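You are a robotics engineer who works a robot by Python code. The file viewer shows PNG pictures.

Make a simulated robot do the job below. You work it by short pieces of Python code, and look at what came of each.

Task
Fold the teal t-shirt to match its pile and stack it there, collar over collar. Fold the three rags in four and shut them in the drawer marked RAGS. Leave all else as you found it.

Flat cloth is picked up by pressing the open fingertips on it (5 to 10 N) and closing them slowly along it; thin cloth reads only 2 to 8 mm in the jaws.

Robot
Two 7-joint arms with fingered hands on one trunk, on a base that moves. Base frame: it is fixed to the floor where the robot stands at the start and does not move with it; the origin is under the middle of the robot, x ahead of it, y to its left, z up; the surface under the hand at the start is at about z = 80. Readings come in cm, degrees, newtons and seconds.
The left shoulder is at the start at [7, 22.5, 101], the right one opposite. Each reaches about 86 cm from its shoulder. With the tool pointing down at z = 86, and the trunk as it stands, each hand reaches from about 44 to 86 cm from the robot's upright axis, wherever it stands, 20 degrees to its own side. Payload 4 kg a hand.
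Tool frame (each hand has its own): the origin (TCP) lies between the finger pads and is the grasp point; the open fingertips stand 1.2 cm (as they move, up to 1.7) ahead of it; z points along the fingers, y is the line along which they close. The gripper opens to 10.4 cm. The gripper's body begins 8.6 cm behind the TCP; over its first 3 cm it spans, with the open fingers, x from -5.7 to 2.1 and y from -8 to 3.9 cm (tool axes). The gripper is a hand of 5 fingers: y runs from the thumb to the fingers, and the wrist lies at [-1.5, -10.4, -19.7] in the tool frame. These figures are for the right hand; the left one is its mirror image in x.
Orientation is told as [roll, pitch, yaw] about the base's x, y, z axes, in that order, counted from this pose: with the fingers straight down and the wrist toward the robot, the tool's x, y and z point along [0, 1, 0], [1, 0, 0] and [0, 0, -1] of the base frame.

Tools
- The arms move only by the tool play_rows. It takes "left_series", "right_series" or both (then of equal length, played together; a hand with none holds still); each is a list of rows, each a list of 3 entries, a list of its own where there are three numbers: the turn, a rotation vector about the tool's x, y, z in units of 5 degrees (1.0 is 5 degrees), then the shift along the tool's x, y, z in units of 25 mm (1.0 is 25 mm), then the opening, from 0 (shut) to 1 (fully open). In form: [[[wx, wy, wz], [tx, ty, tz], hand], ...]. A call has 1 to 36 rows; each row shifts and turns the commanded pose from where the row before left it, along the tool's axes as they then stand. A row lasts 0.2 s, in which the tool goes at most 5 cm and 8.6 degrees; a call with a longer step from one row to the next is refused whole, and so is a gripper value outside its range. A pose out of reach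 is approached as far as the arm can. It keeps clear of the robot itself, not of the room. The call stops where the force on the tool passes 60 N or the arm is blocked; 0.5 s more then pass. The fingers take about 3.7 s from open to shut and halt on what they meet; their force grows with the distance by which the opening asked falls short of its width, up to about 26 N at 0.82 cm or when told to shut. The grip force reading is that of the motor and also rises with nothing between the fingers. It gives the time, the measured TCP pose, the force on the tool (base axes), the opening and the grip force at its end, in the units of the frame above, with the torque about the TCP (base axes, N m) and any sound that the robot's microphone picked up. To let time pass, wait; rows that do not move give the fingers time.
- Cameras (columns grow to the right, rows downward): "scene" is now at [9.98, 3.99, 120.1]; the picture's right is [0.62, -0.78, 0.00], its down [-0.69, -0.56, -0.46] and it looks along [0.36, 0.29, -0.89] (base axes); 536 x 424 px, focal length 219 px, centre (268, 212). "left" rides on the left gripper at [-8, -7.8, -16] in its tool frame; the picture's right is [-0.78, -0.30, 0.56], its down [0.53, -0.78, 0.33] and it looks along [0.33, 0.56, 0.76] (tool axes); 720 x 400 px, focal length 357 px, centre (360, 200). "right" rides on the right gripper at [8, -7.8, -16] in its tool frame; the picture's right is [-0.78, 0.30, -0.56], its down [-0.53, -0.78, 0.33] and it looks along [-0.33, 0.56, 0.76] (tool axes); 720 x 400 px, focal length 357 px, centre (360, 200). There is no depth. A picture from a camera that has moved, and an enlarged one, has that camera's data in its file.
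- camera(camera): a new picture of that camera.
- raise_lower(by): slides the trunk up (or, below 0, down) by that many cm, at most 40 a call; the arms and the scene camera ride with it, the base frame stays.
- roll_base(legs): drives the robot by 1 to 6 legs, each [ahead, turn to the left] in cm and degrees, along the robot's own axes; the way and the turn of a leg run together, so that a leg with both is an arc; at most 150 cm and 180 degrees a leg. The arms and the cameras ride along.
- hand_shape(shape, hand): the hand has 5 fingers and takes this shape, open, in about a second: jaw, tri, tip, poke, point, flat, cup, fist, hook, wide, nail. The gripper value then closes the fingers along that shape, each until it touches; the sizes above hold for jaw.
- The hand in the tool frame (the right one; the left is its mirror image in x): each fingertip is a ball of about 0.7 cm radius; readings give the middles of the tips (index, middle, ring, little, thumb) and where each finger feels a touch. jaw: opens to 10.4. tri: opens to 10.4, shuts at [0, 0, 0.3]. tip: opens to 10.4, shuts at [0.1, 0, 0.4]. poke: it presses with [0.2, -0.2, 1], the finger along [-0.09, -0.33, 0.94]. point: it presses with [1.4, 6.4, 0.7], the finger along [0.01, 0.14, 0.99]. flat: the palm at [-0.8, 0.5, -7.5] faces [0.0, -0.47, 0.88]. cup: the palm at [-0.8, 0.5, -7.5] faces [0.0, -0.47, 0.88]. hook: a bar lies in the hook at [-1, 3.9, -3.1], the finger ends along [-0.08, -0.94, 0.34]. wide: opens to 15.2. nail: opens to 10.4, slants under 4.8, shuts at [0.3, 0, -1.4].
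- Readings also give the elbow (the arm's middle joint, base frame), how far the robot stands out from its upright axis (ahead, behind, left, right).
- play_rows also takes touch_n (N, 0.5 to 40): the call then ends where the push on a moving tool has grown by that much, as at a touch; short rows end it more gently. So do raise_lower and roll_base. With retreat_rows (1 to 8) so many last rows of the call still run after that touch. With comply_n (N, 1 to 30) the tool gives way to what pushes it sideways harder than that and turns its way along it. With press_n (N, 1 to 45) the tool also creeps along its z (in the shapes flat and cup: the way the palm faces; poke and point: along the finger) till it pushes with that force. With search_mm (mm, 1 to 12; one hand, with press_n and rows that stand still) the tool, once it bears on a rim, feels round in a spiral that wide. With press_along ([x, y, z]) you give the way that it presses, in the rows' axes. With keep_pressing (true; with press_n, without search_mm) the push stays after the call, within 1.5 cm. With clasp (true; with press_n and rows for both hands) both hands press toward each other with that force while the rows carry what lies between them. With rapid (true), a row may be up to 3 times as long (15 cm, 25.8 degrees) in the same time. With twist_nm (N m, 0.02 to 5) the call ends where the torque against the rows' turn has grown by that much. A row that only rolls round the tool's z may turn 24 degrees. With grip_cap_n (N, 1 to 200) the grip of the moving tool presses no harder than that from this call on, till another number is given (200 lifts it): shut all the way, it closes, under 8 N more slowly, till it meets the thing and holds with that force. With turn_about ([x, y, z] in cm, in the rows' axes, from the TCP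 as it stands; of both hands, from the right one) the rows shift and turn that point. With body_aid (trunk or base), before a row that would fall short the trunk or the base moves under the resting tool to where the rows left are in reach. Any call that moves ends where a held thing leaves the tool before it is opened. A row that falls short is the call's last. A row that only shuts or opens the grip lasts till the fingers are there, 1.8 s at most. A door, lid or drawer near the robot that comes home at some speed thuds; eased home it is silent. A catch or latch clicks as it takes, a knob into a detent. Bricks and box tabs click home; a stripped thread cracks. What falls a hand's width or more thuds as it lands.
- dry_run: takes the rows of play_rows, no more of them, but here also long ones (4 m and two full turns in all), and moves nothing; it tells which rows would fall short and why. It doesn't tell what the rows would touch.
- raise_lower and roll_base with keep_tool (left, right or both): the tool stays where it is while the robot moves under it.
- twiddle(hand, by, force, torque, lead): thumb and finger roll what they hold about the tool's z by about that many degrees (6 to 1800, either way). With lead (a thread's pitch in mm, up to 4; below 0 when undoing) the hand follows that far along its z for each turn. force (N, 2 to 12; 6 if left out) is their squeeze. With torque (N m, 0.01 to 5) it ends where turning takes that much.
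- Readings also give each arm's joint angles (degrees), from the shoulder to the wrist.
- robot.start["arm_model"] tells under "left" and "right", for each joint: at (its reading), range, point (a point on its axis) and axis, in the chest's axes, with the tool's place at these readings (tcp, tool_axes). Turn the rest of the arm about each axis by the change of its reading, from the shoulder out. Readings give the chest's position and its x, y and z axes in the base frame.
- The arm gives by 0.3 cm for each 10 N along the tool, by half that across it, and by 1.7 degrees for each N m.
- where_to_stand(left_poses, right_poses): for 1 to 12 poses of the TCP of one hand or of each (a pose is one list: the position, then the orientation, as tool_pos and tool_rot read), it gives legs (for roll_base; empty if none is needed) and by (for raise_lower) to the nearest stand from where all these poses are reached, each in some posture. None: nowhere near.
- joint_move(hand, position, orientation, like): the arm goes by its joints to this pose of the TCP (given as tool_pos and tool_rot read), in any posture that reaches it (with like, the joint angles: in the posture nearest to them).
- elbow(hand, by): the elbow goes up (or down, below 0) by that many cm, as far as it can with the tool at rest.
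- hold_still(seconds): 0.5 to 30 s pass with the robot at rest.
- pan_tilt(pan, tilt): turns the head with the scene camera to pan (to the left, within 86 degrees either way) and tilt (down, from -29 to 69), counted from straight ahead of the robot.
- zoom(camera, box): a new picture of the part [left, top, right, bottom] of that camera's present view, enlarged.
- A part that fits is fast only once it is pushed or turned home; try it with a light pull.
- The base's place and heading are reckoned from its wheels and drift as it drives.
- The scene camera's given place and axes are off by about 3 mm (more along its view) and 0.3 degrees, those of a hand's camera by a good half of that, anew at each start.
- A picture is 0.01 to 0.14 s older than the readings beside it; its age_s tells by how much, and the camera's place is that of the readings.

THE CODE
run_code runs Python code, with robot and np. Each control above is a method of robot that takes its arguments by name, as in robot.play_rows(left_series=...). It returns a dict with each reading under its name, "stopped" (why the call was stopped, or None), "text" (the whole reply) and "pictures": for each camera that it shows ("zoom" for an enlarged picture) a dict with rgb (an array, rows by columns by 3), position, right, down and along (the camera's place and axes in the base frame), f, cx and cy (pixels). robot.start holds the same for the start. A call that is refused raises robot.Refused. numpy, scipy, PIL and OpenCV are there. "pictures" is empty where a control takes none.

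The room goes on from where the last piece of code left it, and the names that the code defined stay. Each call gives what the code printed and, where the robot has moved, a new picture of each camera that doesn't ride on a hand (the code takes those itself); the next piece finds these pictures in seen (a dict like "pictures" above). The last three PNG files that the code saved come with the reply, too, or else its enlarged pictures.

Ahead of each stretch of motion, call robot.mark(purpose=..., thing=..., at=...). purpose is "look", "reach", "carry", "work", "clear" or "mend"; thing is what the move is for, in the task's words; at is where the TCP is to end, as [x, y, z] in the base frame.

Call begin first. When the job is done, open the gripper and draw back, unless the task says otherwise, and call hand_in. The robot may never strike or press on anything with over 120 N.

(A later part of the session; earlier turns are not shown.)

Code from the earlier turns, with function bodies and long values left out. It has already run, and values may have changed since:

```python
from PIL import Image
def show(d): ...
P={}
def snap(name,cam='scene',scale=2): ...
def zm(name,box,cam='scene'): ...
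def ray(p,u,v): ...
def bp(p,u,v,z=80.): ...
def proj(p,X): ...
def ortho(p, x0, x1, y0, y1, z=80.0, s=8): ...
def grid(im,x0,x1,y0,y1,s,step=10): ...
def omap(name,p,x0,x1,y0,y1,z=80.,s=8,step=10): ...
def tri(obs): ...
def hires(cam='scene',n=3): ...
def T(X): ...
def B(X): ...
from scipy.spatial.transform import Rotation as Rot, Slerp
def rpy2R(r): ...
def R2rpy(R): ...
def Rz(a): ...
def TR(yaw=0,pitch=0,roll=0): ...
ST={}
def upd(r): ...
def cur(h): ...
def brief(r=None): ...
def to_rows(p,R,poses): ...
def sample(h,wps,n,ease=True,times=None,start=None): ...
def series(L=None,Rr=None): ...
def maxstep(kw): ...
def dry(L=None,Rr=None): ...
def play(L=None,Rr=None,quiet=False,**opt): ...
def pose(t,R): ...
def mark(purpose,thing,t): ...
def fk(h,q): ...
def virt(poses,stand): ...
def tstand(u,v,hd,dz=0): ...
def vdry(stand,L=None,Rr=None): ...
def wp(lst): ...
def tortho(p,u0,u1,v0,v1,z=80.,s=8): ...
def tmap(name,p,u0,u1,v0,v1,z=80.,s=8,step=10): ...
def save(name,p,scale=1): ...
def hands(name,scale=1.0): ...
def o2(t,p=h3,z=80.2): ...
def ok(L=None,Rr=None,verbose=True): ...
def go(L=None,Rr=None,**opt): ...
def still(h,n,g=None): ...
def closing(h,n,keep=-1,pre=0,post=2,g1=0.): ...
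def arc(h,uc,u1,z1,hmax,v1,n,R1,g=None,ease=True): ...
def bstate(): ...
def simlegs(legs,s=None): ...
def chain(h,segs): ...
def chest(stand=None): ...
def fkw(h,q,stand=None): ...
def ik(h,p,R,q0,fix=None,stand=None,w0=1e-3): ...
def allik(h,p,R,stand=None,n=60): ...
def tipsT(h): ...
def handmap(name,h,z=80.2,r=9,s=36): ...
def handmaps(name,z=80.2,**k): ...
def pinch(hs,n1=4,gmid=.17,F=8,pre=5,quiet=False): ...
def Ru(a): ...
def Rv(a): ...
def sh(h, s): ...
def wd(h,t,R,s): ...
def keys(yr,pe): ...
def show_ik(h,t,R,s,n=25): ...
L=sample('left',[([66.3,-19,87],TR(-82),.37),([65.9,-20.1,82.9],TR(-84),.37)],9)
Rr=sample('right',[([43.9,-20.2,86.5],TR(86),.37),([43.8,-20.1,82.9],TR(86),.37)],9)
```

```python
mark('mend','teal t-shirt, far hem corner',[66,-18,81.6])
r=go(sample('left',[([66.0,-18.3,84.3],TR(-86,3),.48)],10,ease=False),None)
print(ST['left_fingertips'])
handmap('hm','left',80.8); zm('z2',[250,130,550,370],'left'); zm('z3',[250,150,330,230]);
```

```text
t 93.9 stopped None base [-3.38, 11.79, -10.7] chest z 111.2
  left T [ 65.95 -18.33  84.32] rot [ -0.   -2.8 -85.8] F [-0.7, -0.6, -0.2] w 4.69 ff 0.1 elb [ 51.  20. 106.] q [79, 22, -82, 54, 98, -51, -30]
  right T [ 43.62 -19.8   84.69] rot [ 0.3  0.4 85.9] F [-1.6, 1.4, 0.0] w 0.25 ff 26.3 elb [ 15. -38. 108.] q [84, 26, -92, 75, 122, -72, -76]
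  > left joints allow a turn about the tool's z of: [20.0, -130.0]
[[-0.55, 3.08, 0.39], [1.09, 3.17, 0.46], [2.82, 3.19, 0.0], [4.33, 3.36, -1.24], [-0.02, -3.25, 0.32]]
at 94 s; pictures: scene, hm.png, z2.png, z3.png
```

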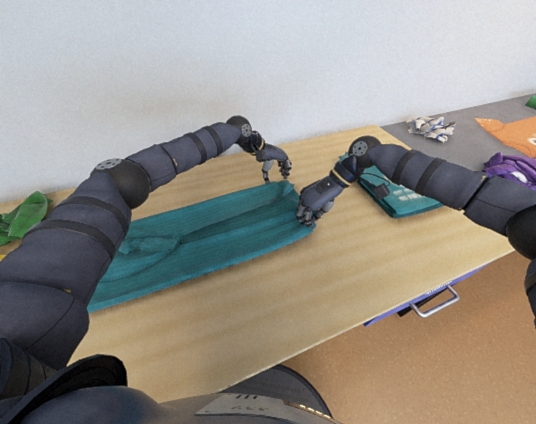

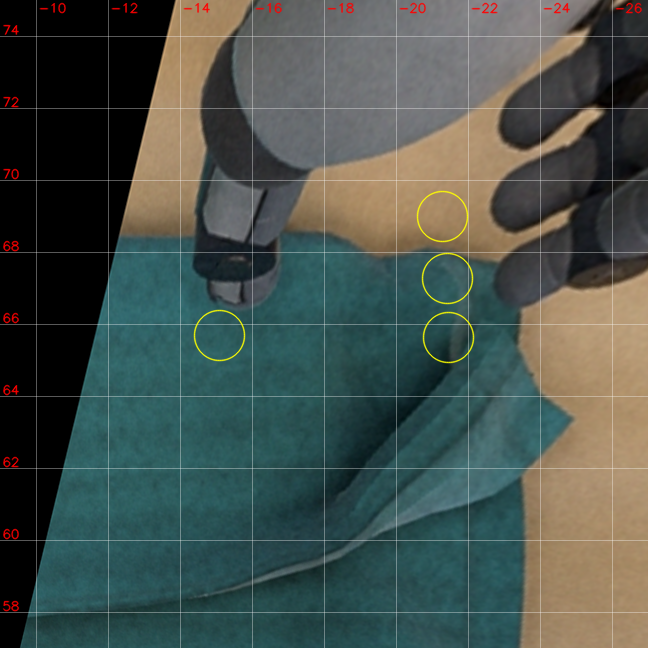

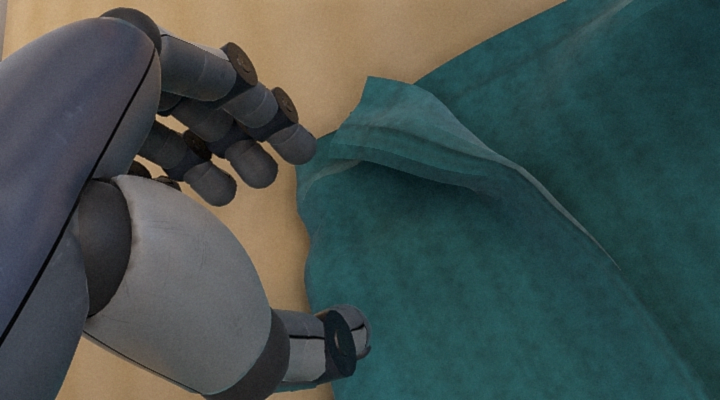

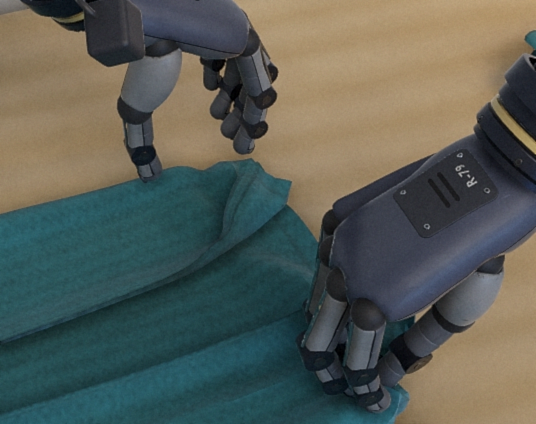

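```python
r=go(sample('left',[([65.6,-19.1,82.3],TR(-86,3))],3),None,quiet=True)
r=play(still('left',5),None,press_n=9,keep_pressing=True); print(ST['left_fingertips'])
zm('z1',[290,170,470,350],'left')
r=play(closing('left',5,0,post=0,g1=.28),None,press_n=9,keep_pressing=True); print(ST['left_fingertips'])
zm('z2',[290,170,470,350],'left'); zm('z3',[250,150,330,230]);
```

```text
t 96.1 stopped None base [-3.39, 11.79, -10.7] chest z 111.2
  left T [ 65.66 -19.15  81.69] rot [  0.3  -3.3 -86.2] F [-0.7, 0.2, 7.1] w 4.9 ff 0.0 elb [ 50.  19. 104.] q [76, 20, -82, 51, 98, -49, -32]
  right T [ 43.54 -19.76  84.78] rot [ 0.2  0.4 85.9] F [0.2, 1.7, -0.8] w 0.25 ff 25.7 elb [ 15. -38. 108.] q [84, 26, -92, 75, 122, -72, -76]
  > left_mean force: [-0.46, 0.13, 4.57]
  > left_still pressing with: 9
  > right_mean force: [-0.98, 1.5, -0.53]
  > left joints allow a turn about the tool's z of: [20.0, -120.0]
[[-0.6, 3.2, 0.38], [1.09, 3.17, 0.46], [2.82, 3.19, 0.0], [4.28, 3.5, -1.27], [-0.02, -3.25, 0.32]]
t 97.8 stopped None base [-3.38, 11.79, -10.7] chest z 111.2
  left T [ 65.64 -19.39  81.56] rot [  0.4  -3.8 -86.3] F [1.8, -1.1, 10.2] w 2.88 ff 0.2 elb [ 50.  19. 104.] q [76, 20, -81, 50, 98, -48, -33]
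  right T [ 43.53 -19.81  84.81] rot [ 0.2  0.4 85.9] F [0.3, 1.2, 0.7] w 0.25 ff 25.6 elb [ 14. -38. 108.] q [84, 26, -92, 75, 122, -72, -76]
  > left_mean force: [0.65, 0.49, 7.88]
  > left_still pressing with: 9
  > right_mean force: [0.26, 1.28, 0.36]
  > left joints allow a turn about the tool's z of: [20.0, -120.0]
[[-0.61, 2.25, 0.42], [1.06, 2.2, 0.4], [2.9, 2.18, -0.02], [4.32, 2.44, -1.19], [0.02, -2.08, 0.19]]
at 98 s; pictures: scene, z1.png, z2.png, z3.png
```

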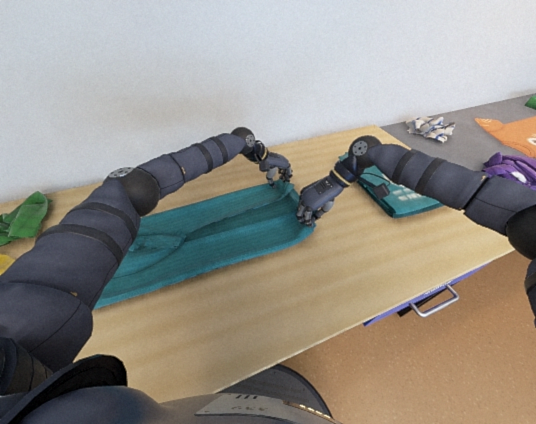

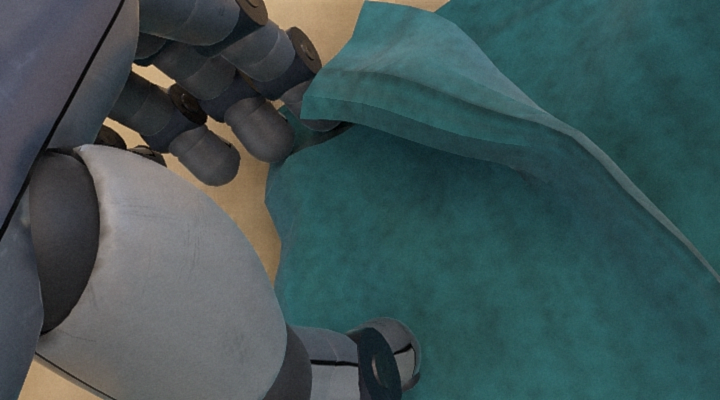

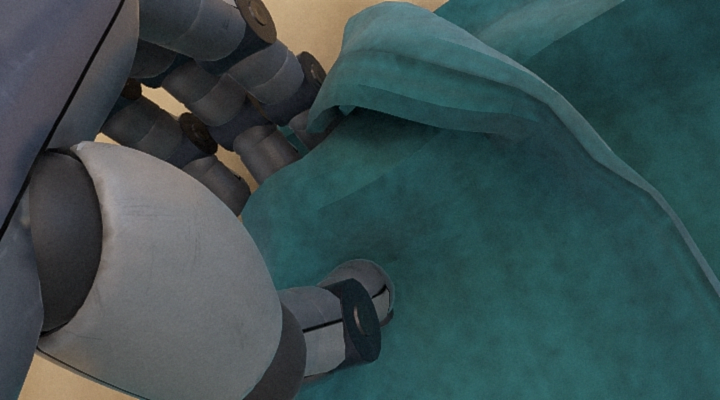

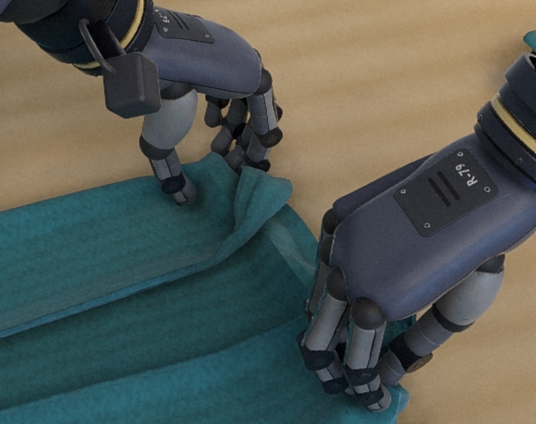

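```python
r=play(closing('left',3,0,post=0,g1=.15),None,press_n=9,keep_pressing=True,quiet=True); print(ST['left_fingertips'])
r=play(closing('left',3,0,post=2,g1=0),None,press_n=8); print(ST['left_fingertips'])
zm('z2',[290,170,470,350],'left'); P['h12']=hires(); tmap('m',P['h12'],30,80,-35,55,80.8,13,5);
```

```text
[[-0.52, 1.14, 0.31], [1.06, 1.26, 0.22], [2.76, 0.87, 0.08], [4.18, 1.16, -1.24], [-0.08, -0.67, -0.01]]
t 101.0 stopped None base [-3.39, 11.79, -10.7] chest z 111.19
  left T [ 65.61 -19.38  81.47] rot [  0.3  -3.8 -86.2] F [1.2, 0.4, 8.2] w 0.63 ff 25.5 elb [ 50.  19. 104.] q [76, 20, -81, 50, 98, -48, -33]
  right T [ 43.51 -19.77  84.84] rot [ 0.2  0.4 85.9] F [-0.3, 1.7, 0.2] w 0.25 ff 26.2 elb [ 15. -38. 108.] q [84, 26, -92, 75, 122, -72, -76]
  > left_mean force: [0.11, -0.75, 8.77]
  > right_mean force: [0.6, 1.71, 0.23]
  > left joints allow a turn about the tool's z of: [20.0, -120.0]
[[-0.79, 1.16, 0.39], [1.15, 1.08, 0.32], [2.8, 0.62, 0.12], [4.33, 0.71, -1.15], [-0.19, -0.48, 0.06]]
at 101 s; pictures: scene, z2.png, m.png
```

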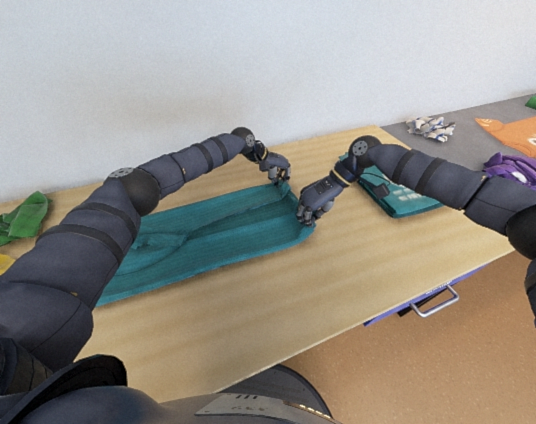

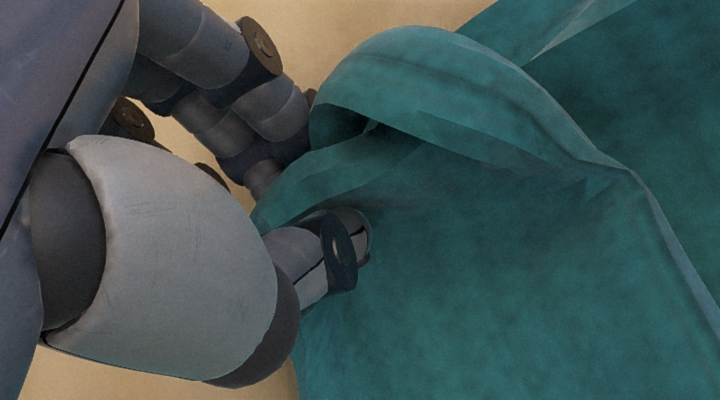

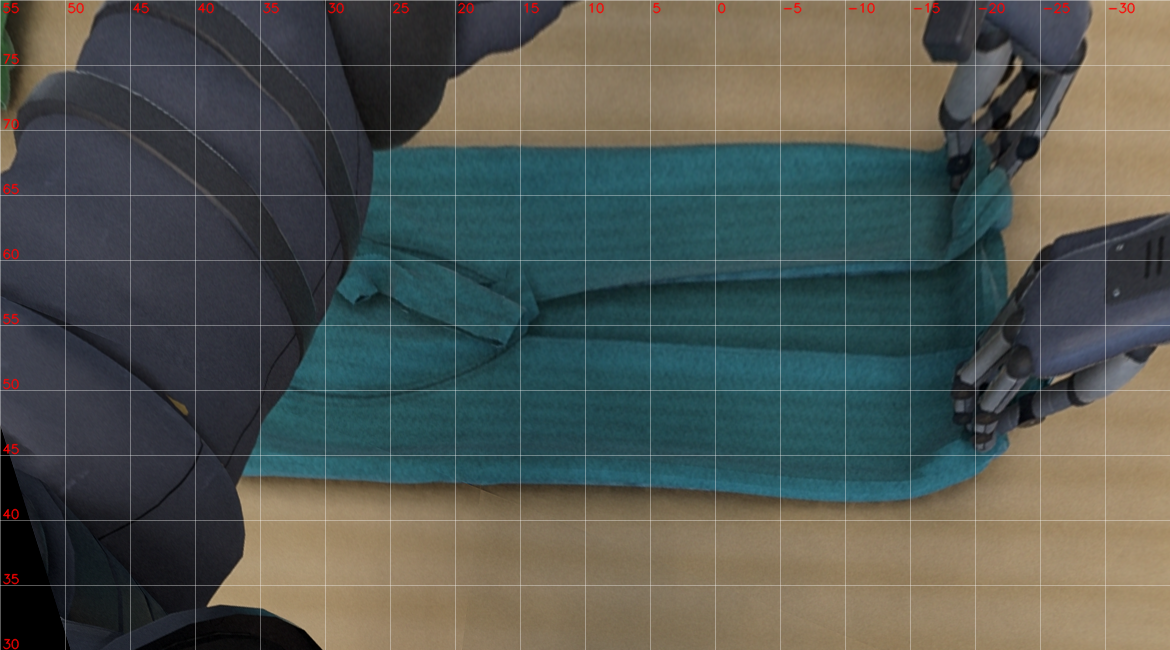

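```python
def varc(h,vc,r0,r1,a0,a1,u1,R1,n,zc=81.5,K=6):
    p,R=cur(h); t=T(p); sl=Slerp([0,1],Rot.from_matrix([R,R1])); wps=[]
    for i in range(1,K+1):
        f=i/K; a=np.radians(a0+(a1-a0)*f); r=r0+(r1-r0)*f
        wps.append(([t[0]+(u1-t[0])*f,vc-r*np.cos(a),zc+r*np.sin(a)],sl(f).as_matrix()))
    return sample(h,wps,n)
mark('work','teal t-shirt, fold hem to collar',[66,6,108])
L=varc('left',9.6,28.3,26,3,80,66.2,Ru(5)@TR(-90),16); Rr=varc('right',9.6,29,26.8,9,80,44.1,Ru(5)@TR(88),16)
r=go(L,Rr); hands('a12')
```

```text
t 105.0 stopped None base [-3.38, 11.79, -10.7] chest z 111.15
  left T [ 66.38   5.03 106.62] rot [ -0.4   5.5 -90.2] F [-0.1, -0.1, -1.3] w 0.41 ff 26.2 elb [ 51.  36. 115.] q [99, 51, -75, 75, 107, -86, -30]
  right T [ 44.24   4.98 107.77] rot [ 0.5 -4.9 87.8] F [0.2, 1.7, -0.6] w 0.25 ff 26.1 elb [ 23. -27. 120.] q [105, 3, -82, 78, 132, -70, -44]
  > left joints allow a turn about the tool's z of: [50.0, -180.0]
  > right joints allow a turn about the tool's z of: [120.0, -60.0]
at 105 s; pictures: scene, a12.png
```

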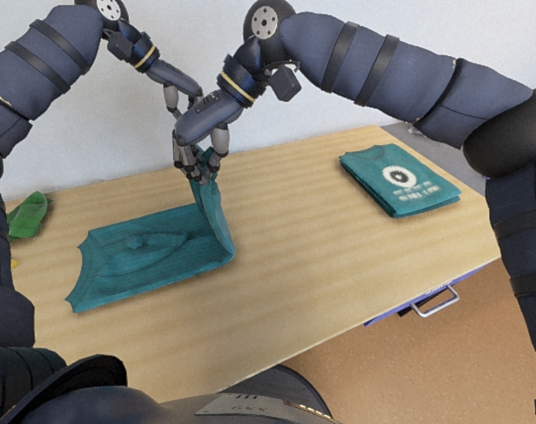

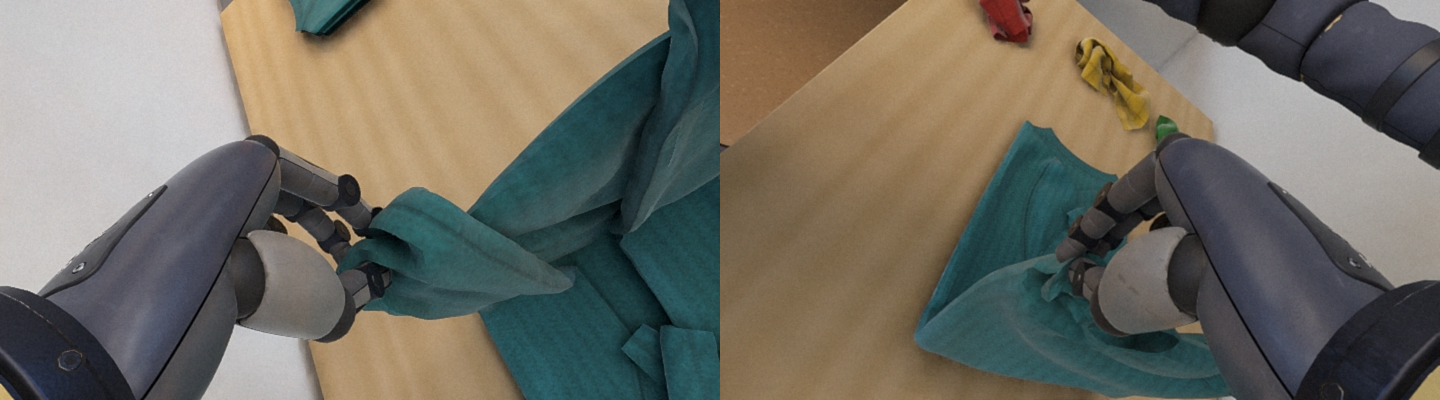

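```python
r=robot.roll_base(legs=[[0,27]],keep_tool='both'); brief(r); print(bstate())
r=robot.pan_tilt(pan=6,tilt=48); upd(r)
P['h13']=hires(); save('h13',P['h13'],.75); tmap('m',P['h13'],30,80,-25,55,80.8,13,5); hands('a13')
```

```text
t 110.4 stopped None base [-3.22, 11.89, 16.8] chest z 111.16
  left T [ 66.41   5.47 106.61] rot [ -0.3   5.5 -89.5] F [-1.4, 0.8, -1.4] w 0.41 ff 26.1 elb [ 42.  29. 118.] q [102, -1, -74, 27, 108, -89, -52]
  right T [ 44.24   5.26 107.79] rot [ 0.2 -5.  88.5] F [-1.0, 1.9, 0.3] w 0.25 ff 25.9 elb [ 30. -33. 120.] q [108, 40, -86, 105, 127, -64, -28]
[ 1.3  12.25 -4.4 ]
at 111 s; pictures: scene, h13.png, m.png, a13.png
```

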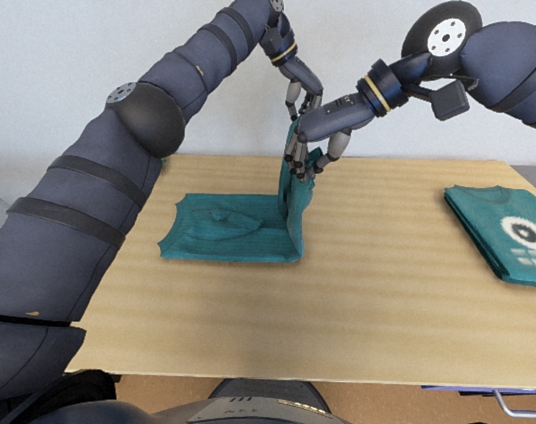

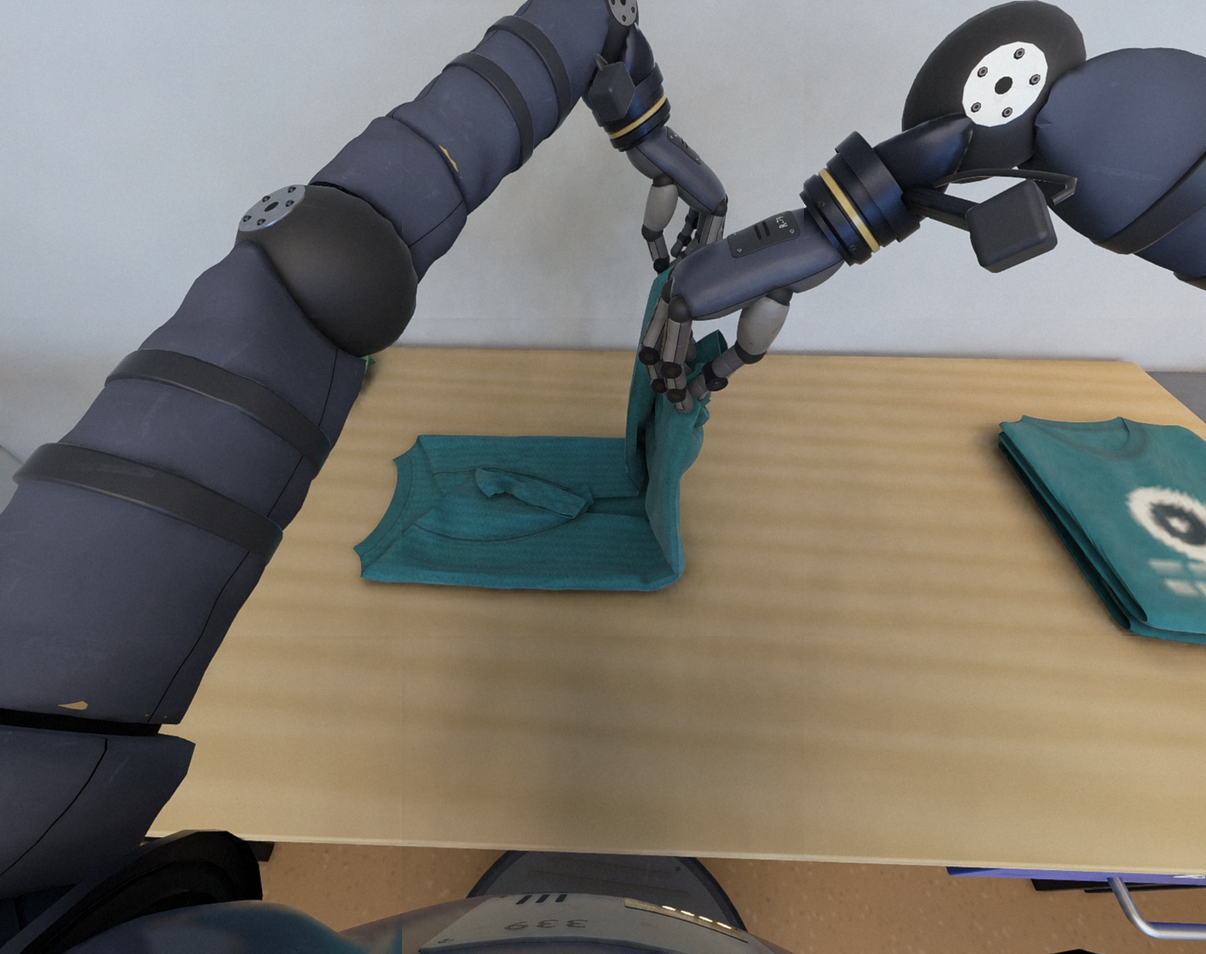

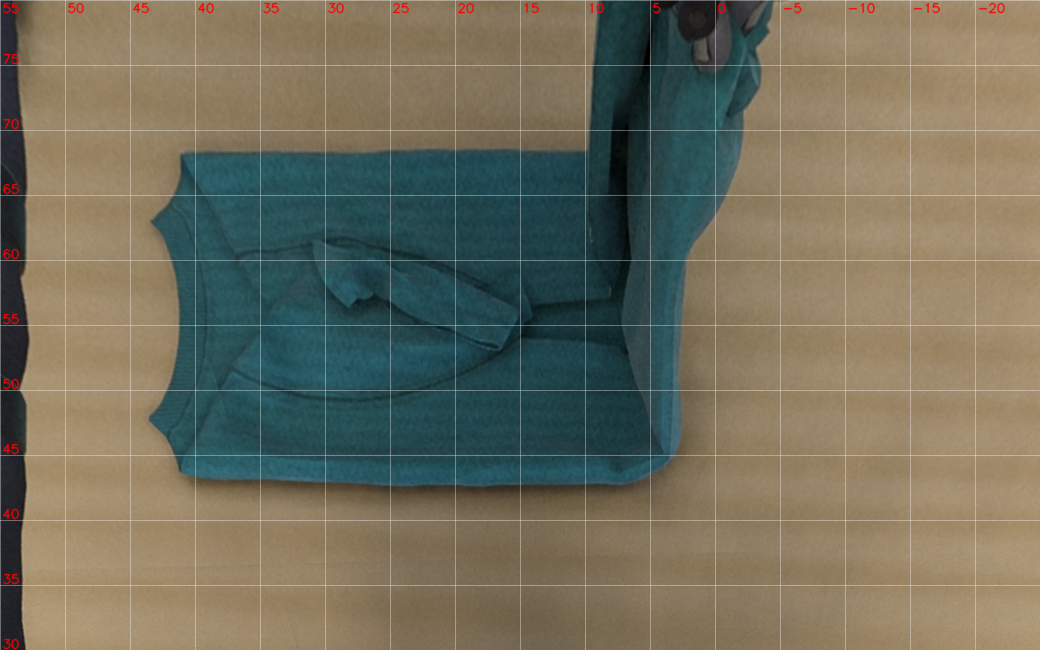

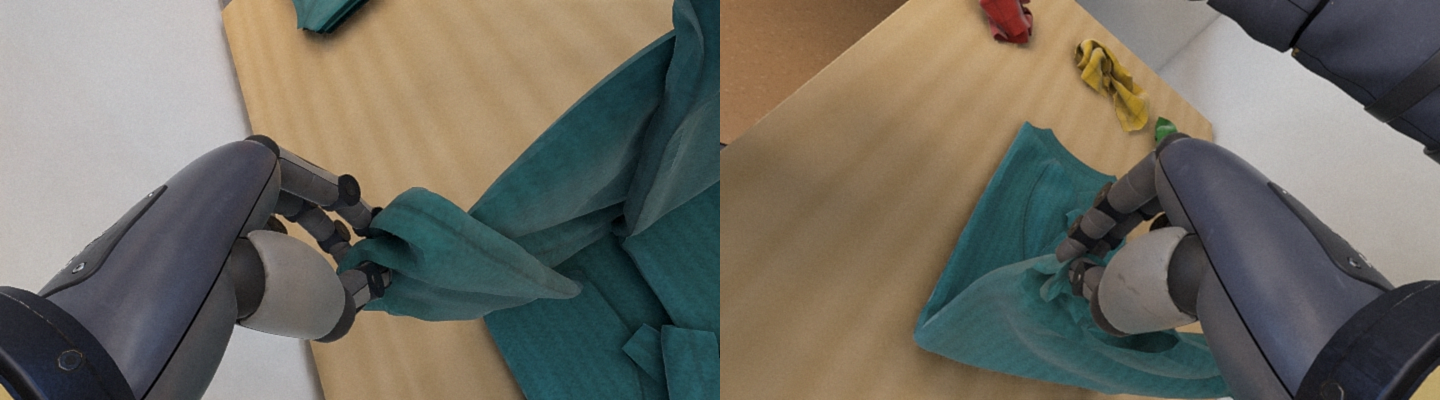

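```python
zm('z1',[300,0,720,400],'left'); zm('z2',[180,180,520,400],'right'); zm('z3',[255,100,345,220]);
```

```text
at 111 s; pictures: z1.png, z2.png, z3.png
```

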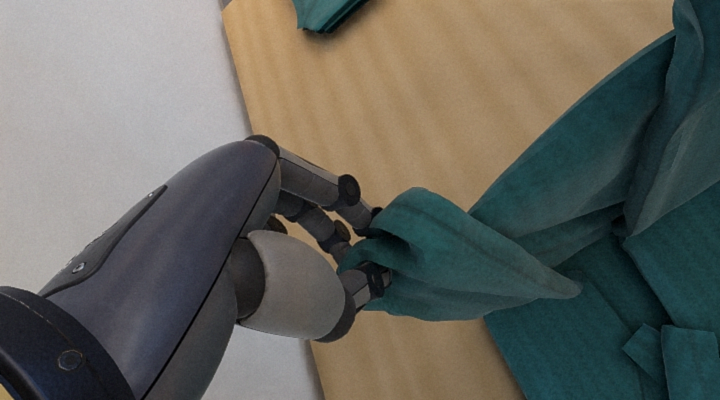

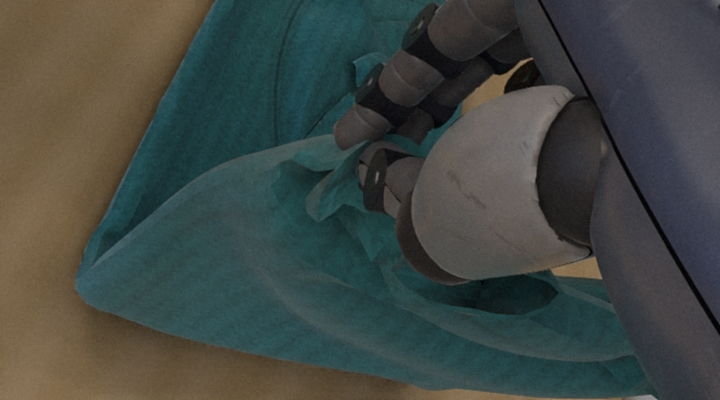

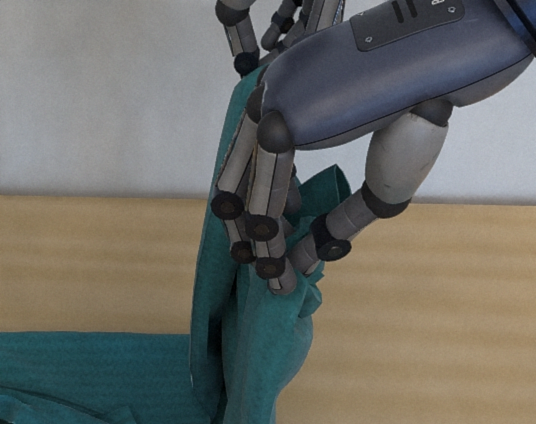

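```python
mark('work','teal t-shirt, fold hem to collar',[67.7,36,84])
L=varc('left',9.3,25.4,26.6,81,171,67.7,Ru(14)@TR(-90),18); Rr=varc('right',9.3,26.6,27.8,81,171.5,43.7,Ru(14)@TR(88),18)
r=go(L,Rr); hands('a14'); P['h14']=hires(); tmap('m',P['h14'],30,80,-5,55,81.5,18,5);
```

```text
t 115.5 stopped None base [-3.22, 11.89, 16.8] chest z 111.18
  left T [67.76 35.56 85.67] rot [  0.   13.8 -89.9] F [-0.9, -0.9, 0.9] w 0.41 ff 26.1 elb [ 39.  49. 107.] q [81, 35, -77, 50, 102, -84, -72]
  right T [43.64 36.87 85.61] rot [  0.5 -14.1  88.1] F [0.3, 1.6, -0.4] w 0.25 ff 26.0 elb [ 39.  -8. 104.] q [78, -5, -92, 81, 86, -36, -10]
  > left joints allow a turn about the tool's z of: [20.0, -210.0]
  > right joints allow a turn about the tool's z of: [0.0, -50.0]
at 115 s; pictures: scene, a14.png, m.png
```

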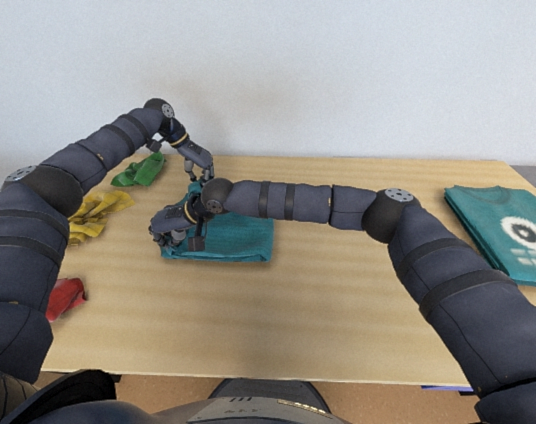

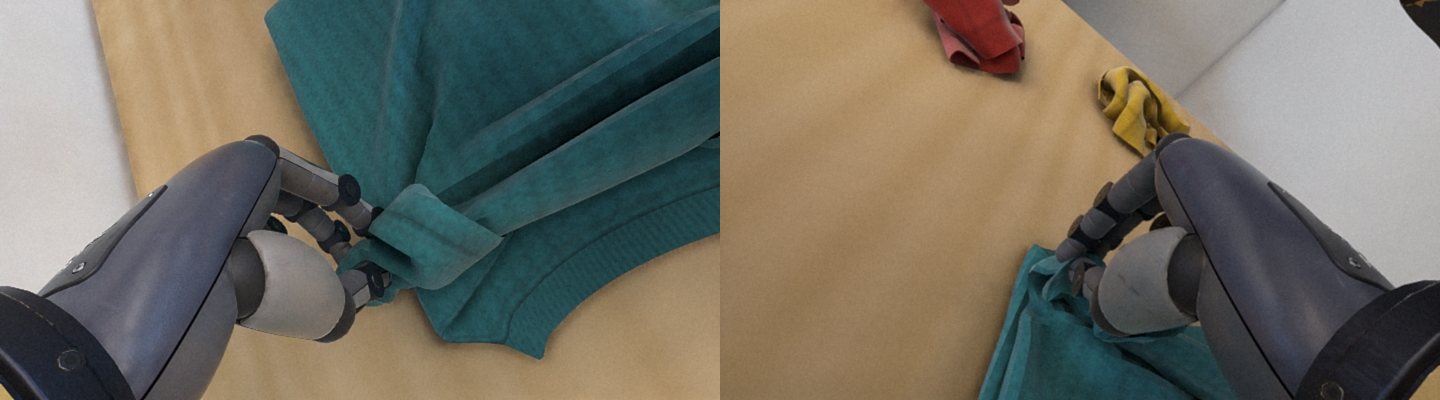

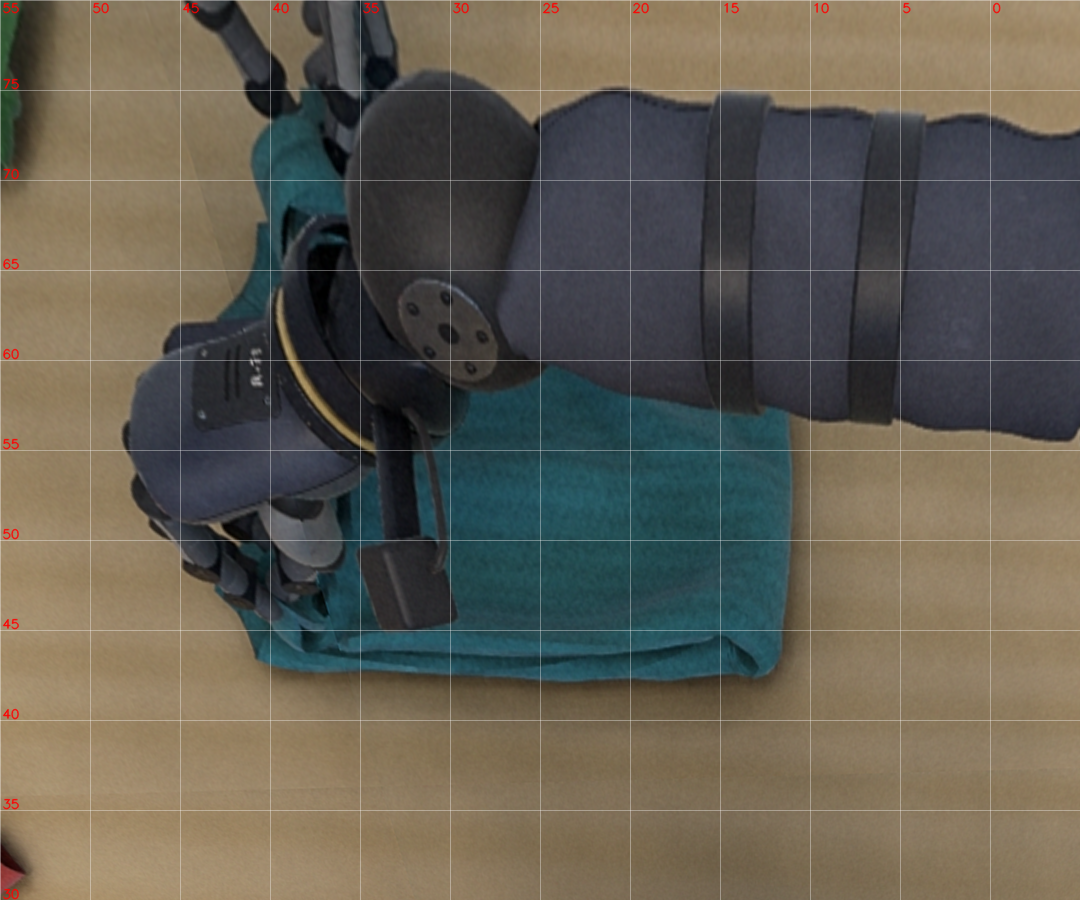

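```python
mark('clear','teal t-shirt',[66,30,93])
L=sample('left',[([67.5,35.2,83.3],None,0),([67.5,36.2,83.6],None,.33),([67,36.5,88.5],Ru(8)@TR(-90),.38),([66,28,93],TR(-90),.42)],20,ease=False,times=[4,11,15,20])
Rr=sample('right',[([43.7,36.4,83.2],None,0),([43.7,37.0,83.6],None,.33),([43.7,36.5,88.5],Ru(8)@TR(85),.38),([42,22,94],TR(55),.42)],20,ease=False,times=[4,11,15,20])
r=go(L,Rr); hands('a15'); P['h15']=hires(); tmap('m',P['h15'],30,80,-5,55,81.5,18,5);
```

```text
t 120.1 stopped None base [-3.22, 11.89, 16.8] chest z 111.19
  left T [66.05 28.06 92.99] rot [  0.1   0.3 -90. ] F [-0.5, -0.3, -1.5] w 4.25 ff 0.0 elb [ 39.  50. 108.] q [83, 37, -72, 60, 111, -82, -64]
  right T [42.04 22.04 94.01] rot [-0.2  0.1 54.9] F [-0.2, 1.4, 0.9] w 4.35 ff 0.1 elb [ 38. -18. 116.] q [98, 12, -93, 113, 70, -59, 50]
  > left joints allow a turn about the tool's z of: [40.0, -220.0]
  > right joints allow a turn about the tool's z of: [110.0, -150.0]
at 120 s; pictures: scene, a15.png, m.png
```

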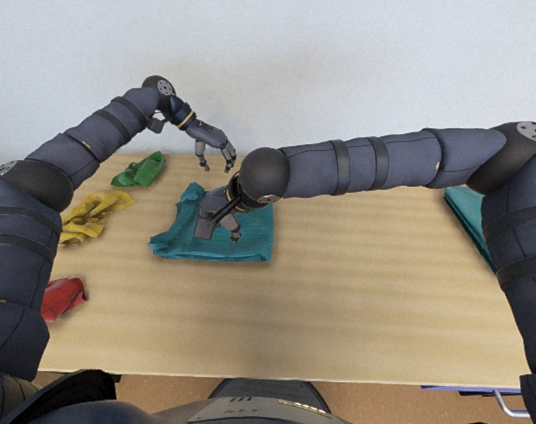

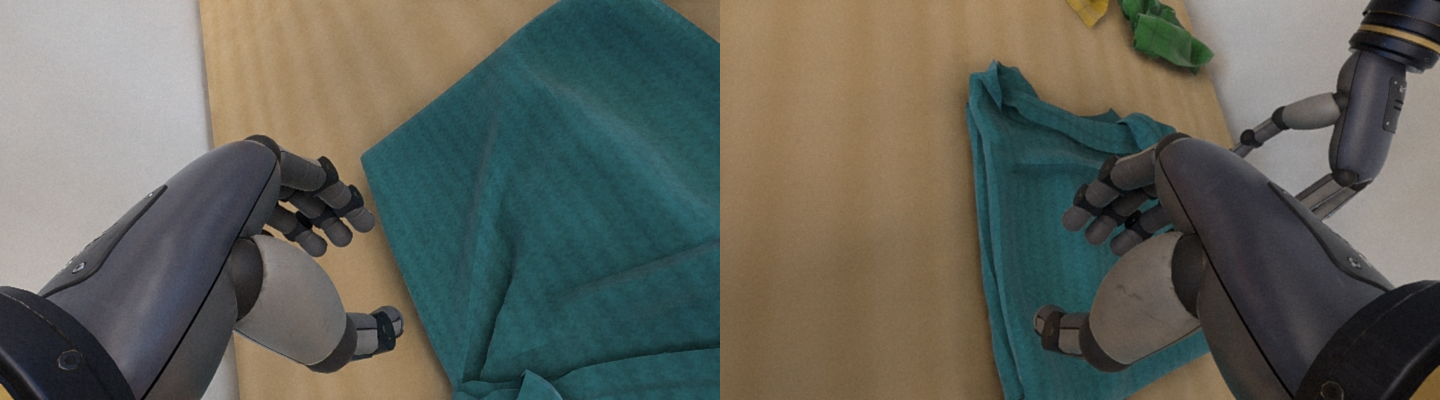

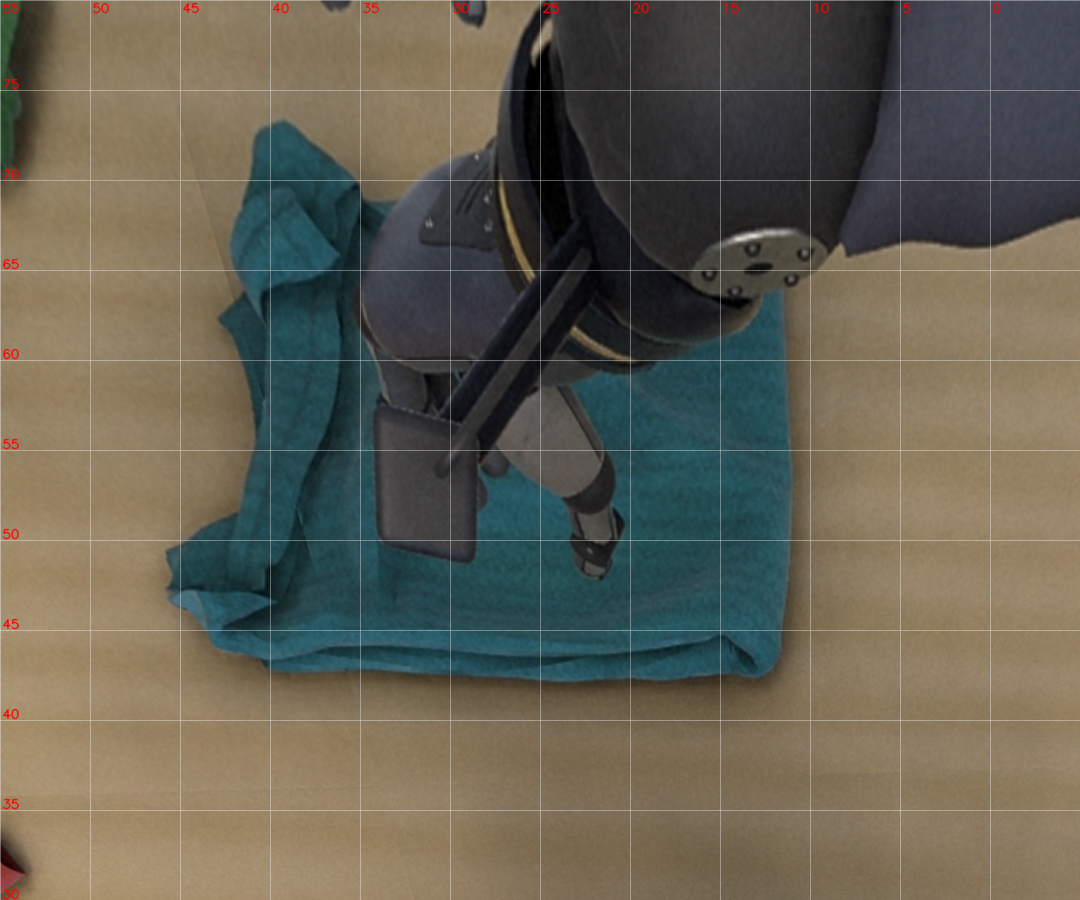

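```python
for yr,yl in((-70,-100),(-62,-102),(-55,-100)):
    L=sample('left',[([65.6,16,89],TR(yl,3),.46),([65.5,14.6,85.0],TR(yl,3),.46)],24,times=[3,4])
    Rr=sample('right',[([43,15,92],TR(-15,2),.46),([46,14.6,88],TR(yr+5,3),.46),([46.3,14.6,85.0],TR(yr,3),.46)],24)
    if ok(L,Rr): break
else: raise RuntimeError
print(yr,yl)
mark('reach','teal t-shirt, folded end',[65.5,14.6,82.5])
r=play(L,Rr); hands('a16'); handmaps('hm',81.8); P['h16']=hires(); tmap('m',P['h16'],30,80,-5,55,81.5,14,5);
```

```text
-70 -100
t 125.3 stopped None base [-3.22, 11.89, 16.8] chest z 111.01
  left T [65.47 14.51 85.05] rot [  0.1  -3.1 -99.9] F [-0.3, 0.0, -0.7] w 4.69 ff 0.2 elb [ 42.  41. 104.] q [76, 20, -73, 50, 110, -76, -72]
  right T [46.24 14.65 84.95] rot [  0.1  -2.7 -70. ] F [-0.9, 0.8, 0.6] w 4.73 ff 0.0 elb [ 39.  -6. 111.] q [90, -11, -103, 84, 78, -115, 159]
  > left joints allow a turn about the tool's z of: [10.0, -150.0]
  > right joints allow a turn about the tool's z of: [20.0, -140.0]
at 125 s; pictures: scene, a16.png, hm.png, m.png
```

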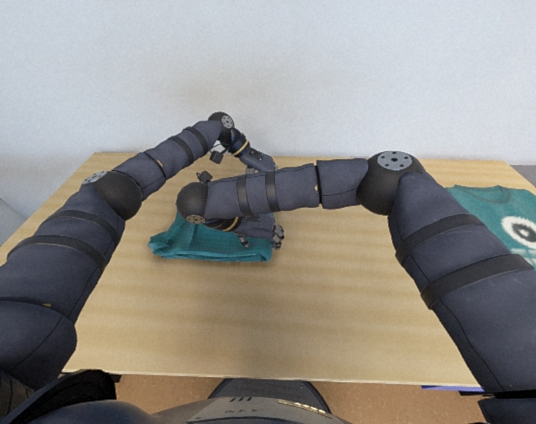

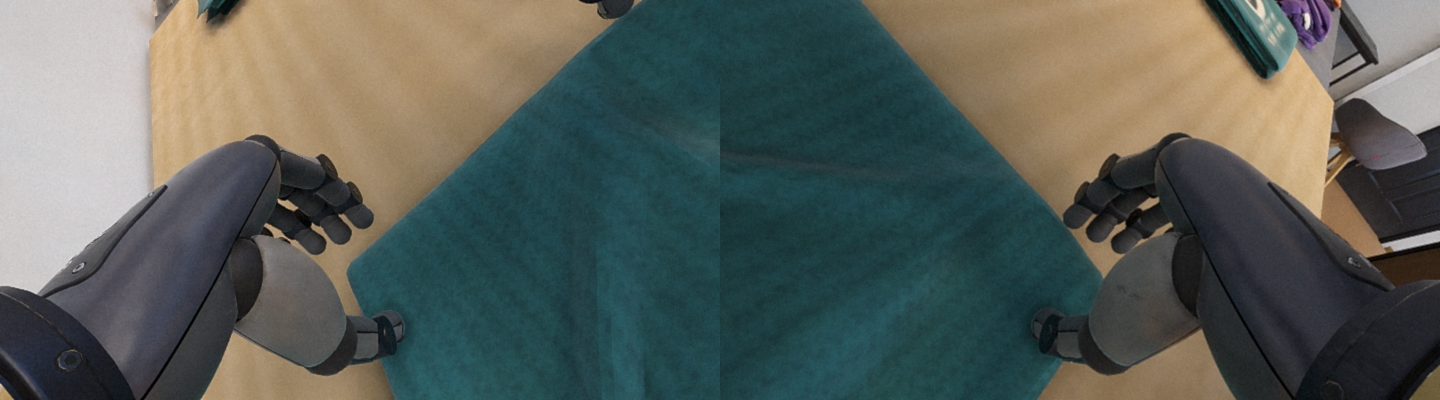

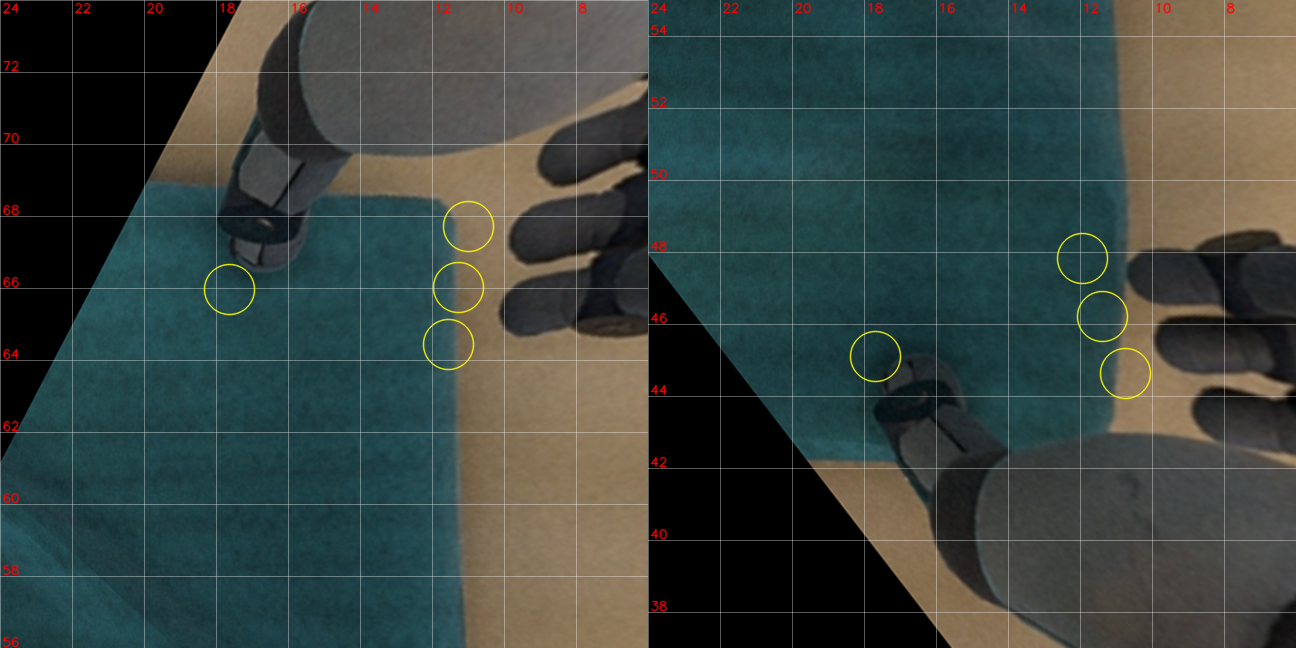

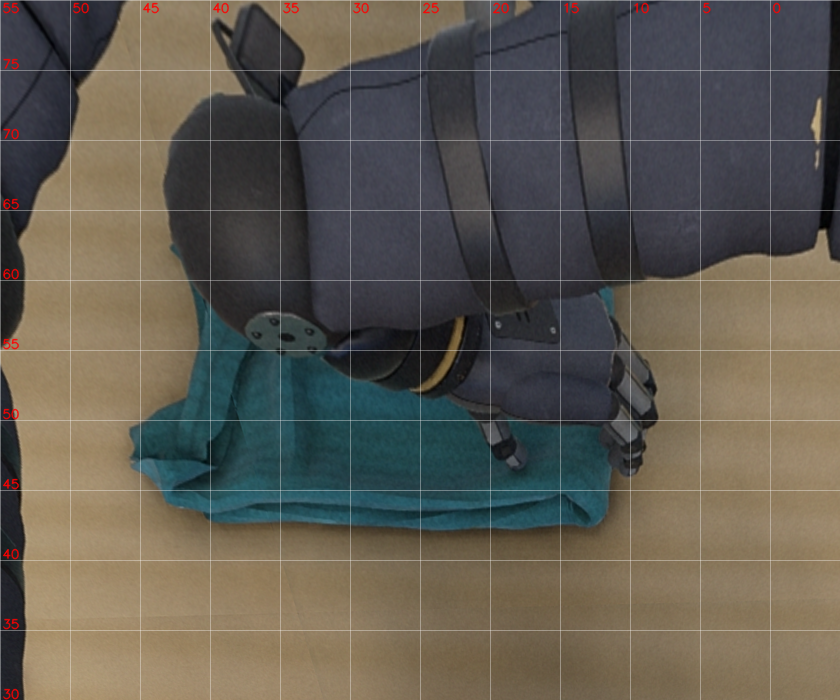

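```python
L=sample('left',[([65.3,13.3,82.6],TR(-100,-6),.43)],4); Rr=sample('right',[([46.3,12.8,82.6],TR(-72,-6),.43)],4)
r=go(L,Rr,quiet=True)
r=play(still('left',6),still('right',6),press_n=9,keep_pressing=True); print(tipsT('left'),tipsT('right'))
r=play(closing('left',5,0,post=0,g1=.25),closing('right',5,0,post=0,g1=.25),press_n=9,keep_pressing=True); print(ST['left_fingertips'],ST['right_fingertips'])
def zhands(name,half=100):
    a=robot.zoom(camera='left',box=[380-half*1.8,260-half,380+half*1.8,260+half])['pictures']['zoom']; b=robot.zoom(camera='right',box=[340-half*1.8,260-half,340+half*1.8,260+half])['pictures']['zoom']
    Image.fromarray(np.hstack([a['rgb'],b['rgb']])).save(name+'.png')
zhands('zh',80); zm('z3',[215,205,305,275]);
```

```text
t 128.3 stopped None base [-3.22, 11.89, 16.8] chest z 111.02
  left T [65.22 13.36 81.54] rot [  0.2   6.2 -99.9] F [0.2, -0.5, 9.3] w 4.49 ff 0.1 elb [ 42.  38. 104.] q [76, 15, -78, 48, 103, -75, -68]
  right T [46.2  12.82 81.49] rot [  0.2   6.1 -72. ] F [0.1, 1.1, 9.3] w 4.44 ff 0.1 elb [ 40. -10. 108.] q [86, -3, -102, 89, 76, -108, 160]
  > left_mean force: [-0.47, -0.05, 4.96]
  > left_still pressing with: 9
  > left_touch: [[-1.02, 2.99, 1.19], [0.66, 2.85, 1.2], -, -, -]
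  > right_mean force: [-0.73, 1.36, 4.34]
  > right_still pressing with: 9
  > right_touch: [[0.99, 3.06, 1.15], [-0.73, 2.89, 1.21], -, -, -]
  > left joints allow a turn about the tool's z of: [20.0, -120.0]
  > right joints allow a turn about the tool's z of: [20.0, -150.0]
[[64.14 10.73 80.86]
 [65.86 10.35 80.84]
 [67.48  9.93 81.18]
 [68.81  9.49 82.53]
 [65.82 16.44 81.54]] [[47.65 10.32 80.88]
 [46.12  9.71 80.74]
 [44.43  9.07 81.25]
 [43.25  8.33 82.3 ]
 [45.29 15.66 81.51]]
t 130.2 stopped None base [-3.22, 11.89, 16.7] chest z 111.02
  left T [65.17 13.24 81.59] rot [  0.2   6.1 -99.9] F [-1.4, -2.7, 9.7] w 2.44 ff 0.1 elb [ 42.  38. 104.] q [76, 15, -78, 48, 103, -75, -68]
  right T [46.19 12.87 81.49] rot [  0.3   6.2 -72. ] F [0.5, 2.1, 10.8] w 2.43 ff 1.9 elb [ 39. -10. 108.] q [86, -3, -102, 89, 76, -108, 160]
  > left_mean force: [-1.76, -0.01, 8.81]
  > left_still pressing with: 9
  > right_mean force: [-0.73, 2.57, 9.12]
  > right_still pressing with: 9
  > left joints allow a turn about the tool's z of: [20.0, -120.0]
  > right joints allow a turn about the tool's z of: [20.0, -150.0]
[[-0.58, 2.07, 0.43], [1.11, 1.95, 0.4], [2.74, 2.16, 0.04], [4.25, 2.26, -1.21], [0.03, -1.77, 0.34]] [[0.59, 1.82, 0.39], [-1.14, 1.99, 0.4], [-2.79, 1.64, 0.08], [-4.29, 1.75, -1.21], [0.13, -1.5, 0.13]]
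at 130 s; pictures: scene, zh.png, z3.png
```

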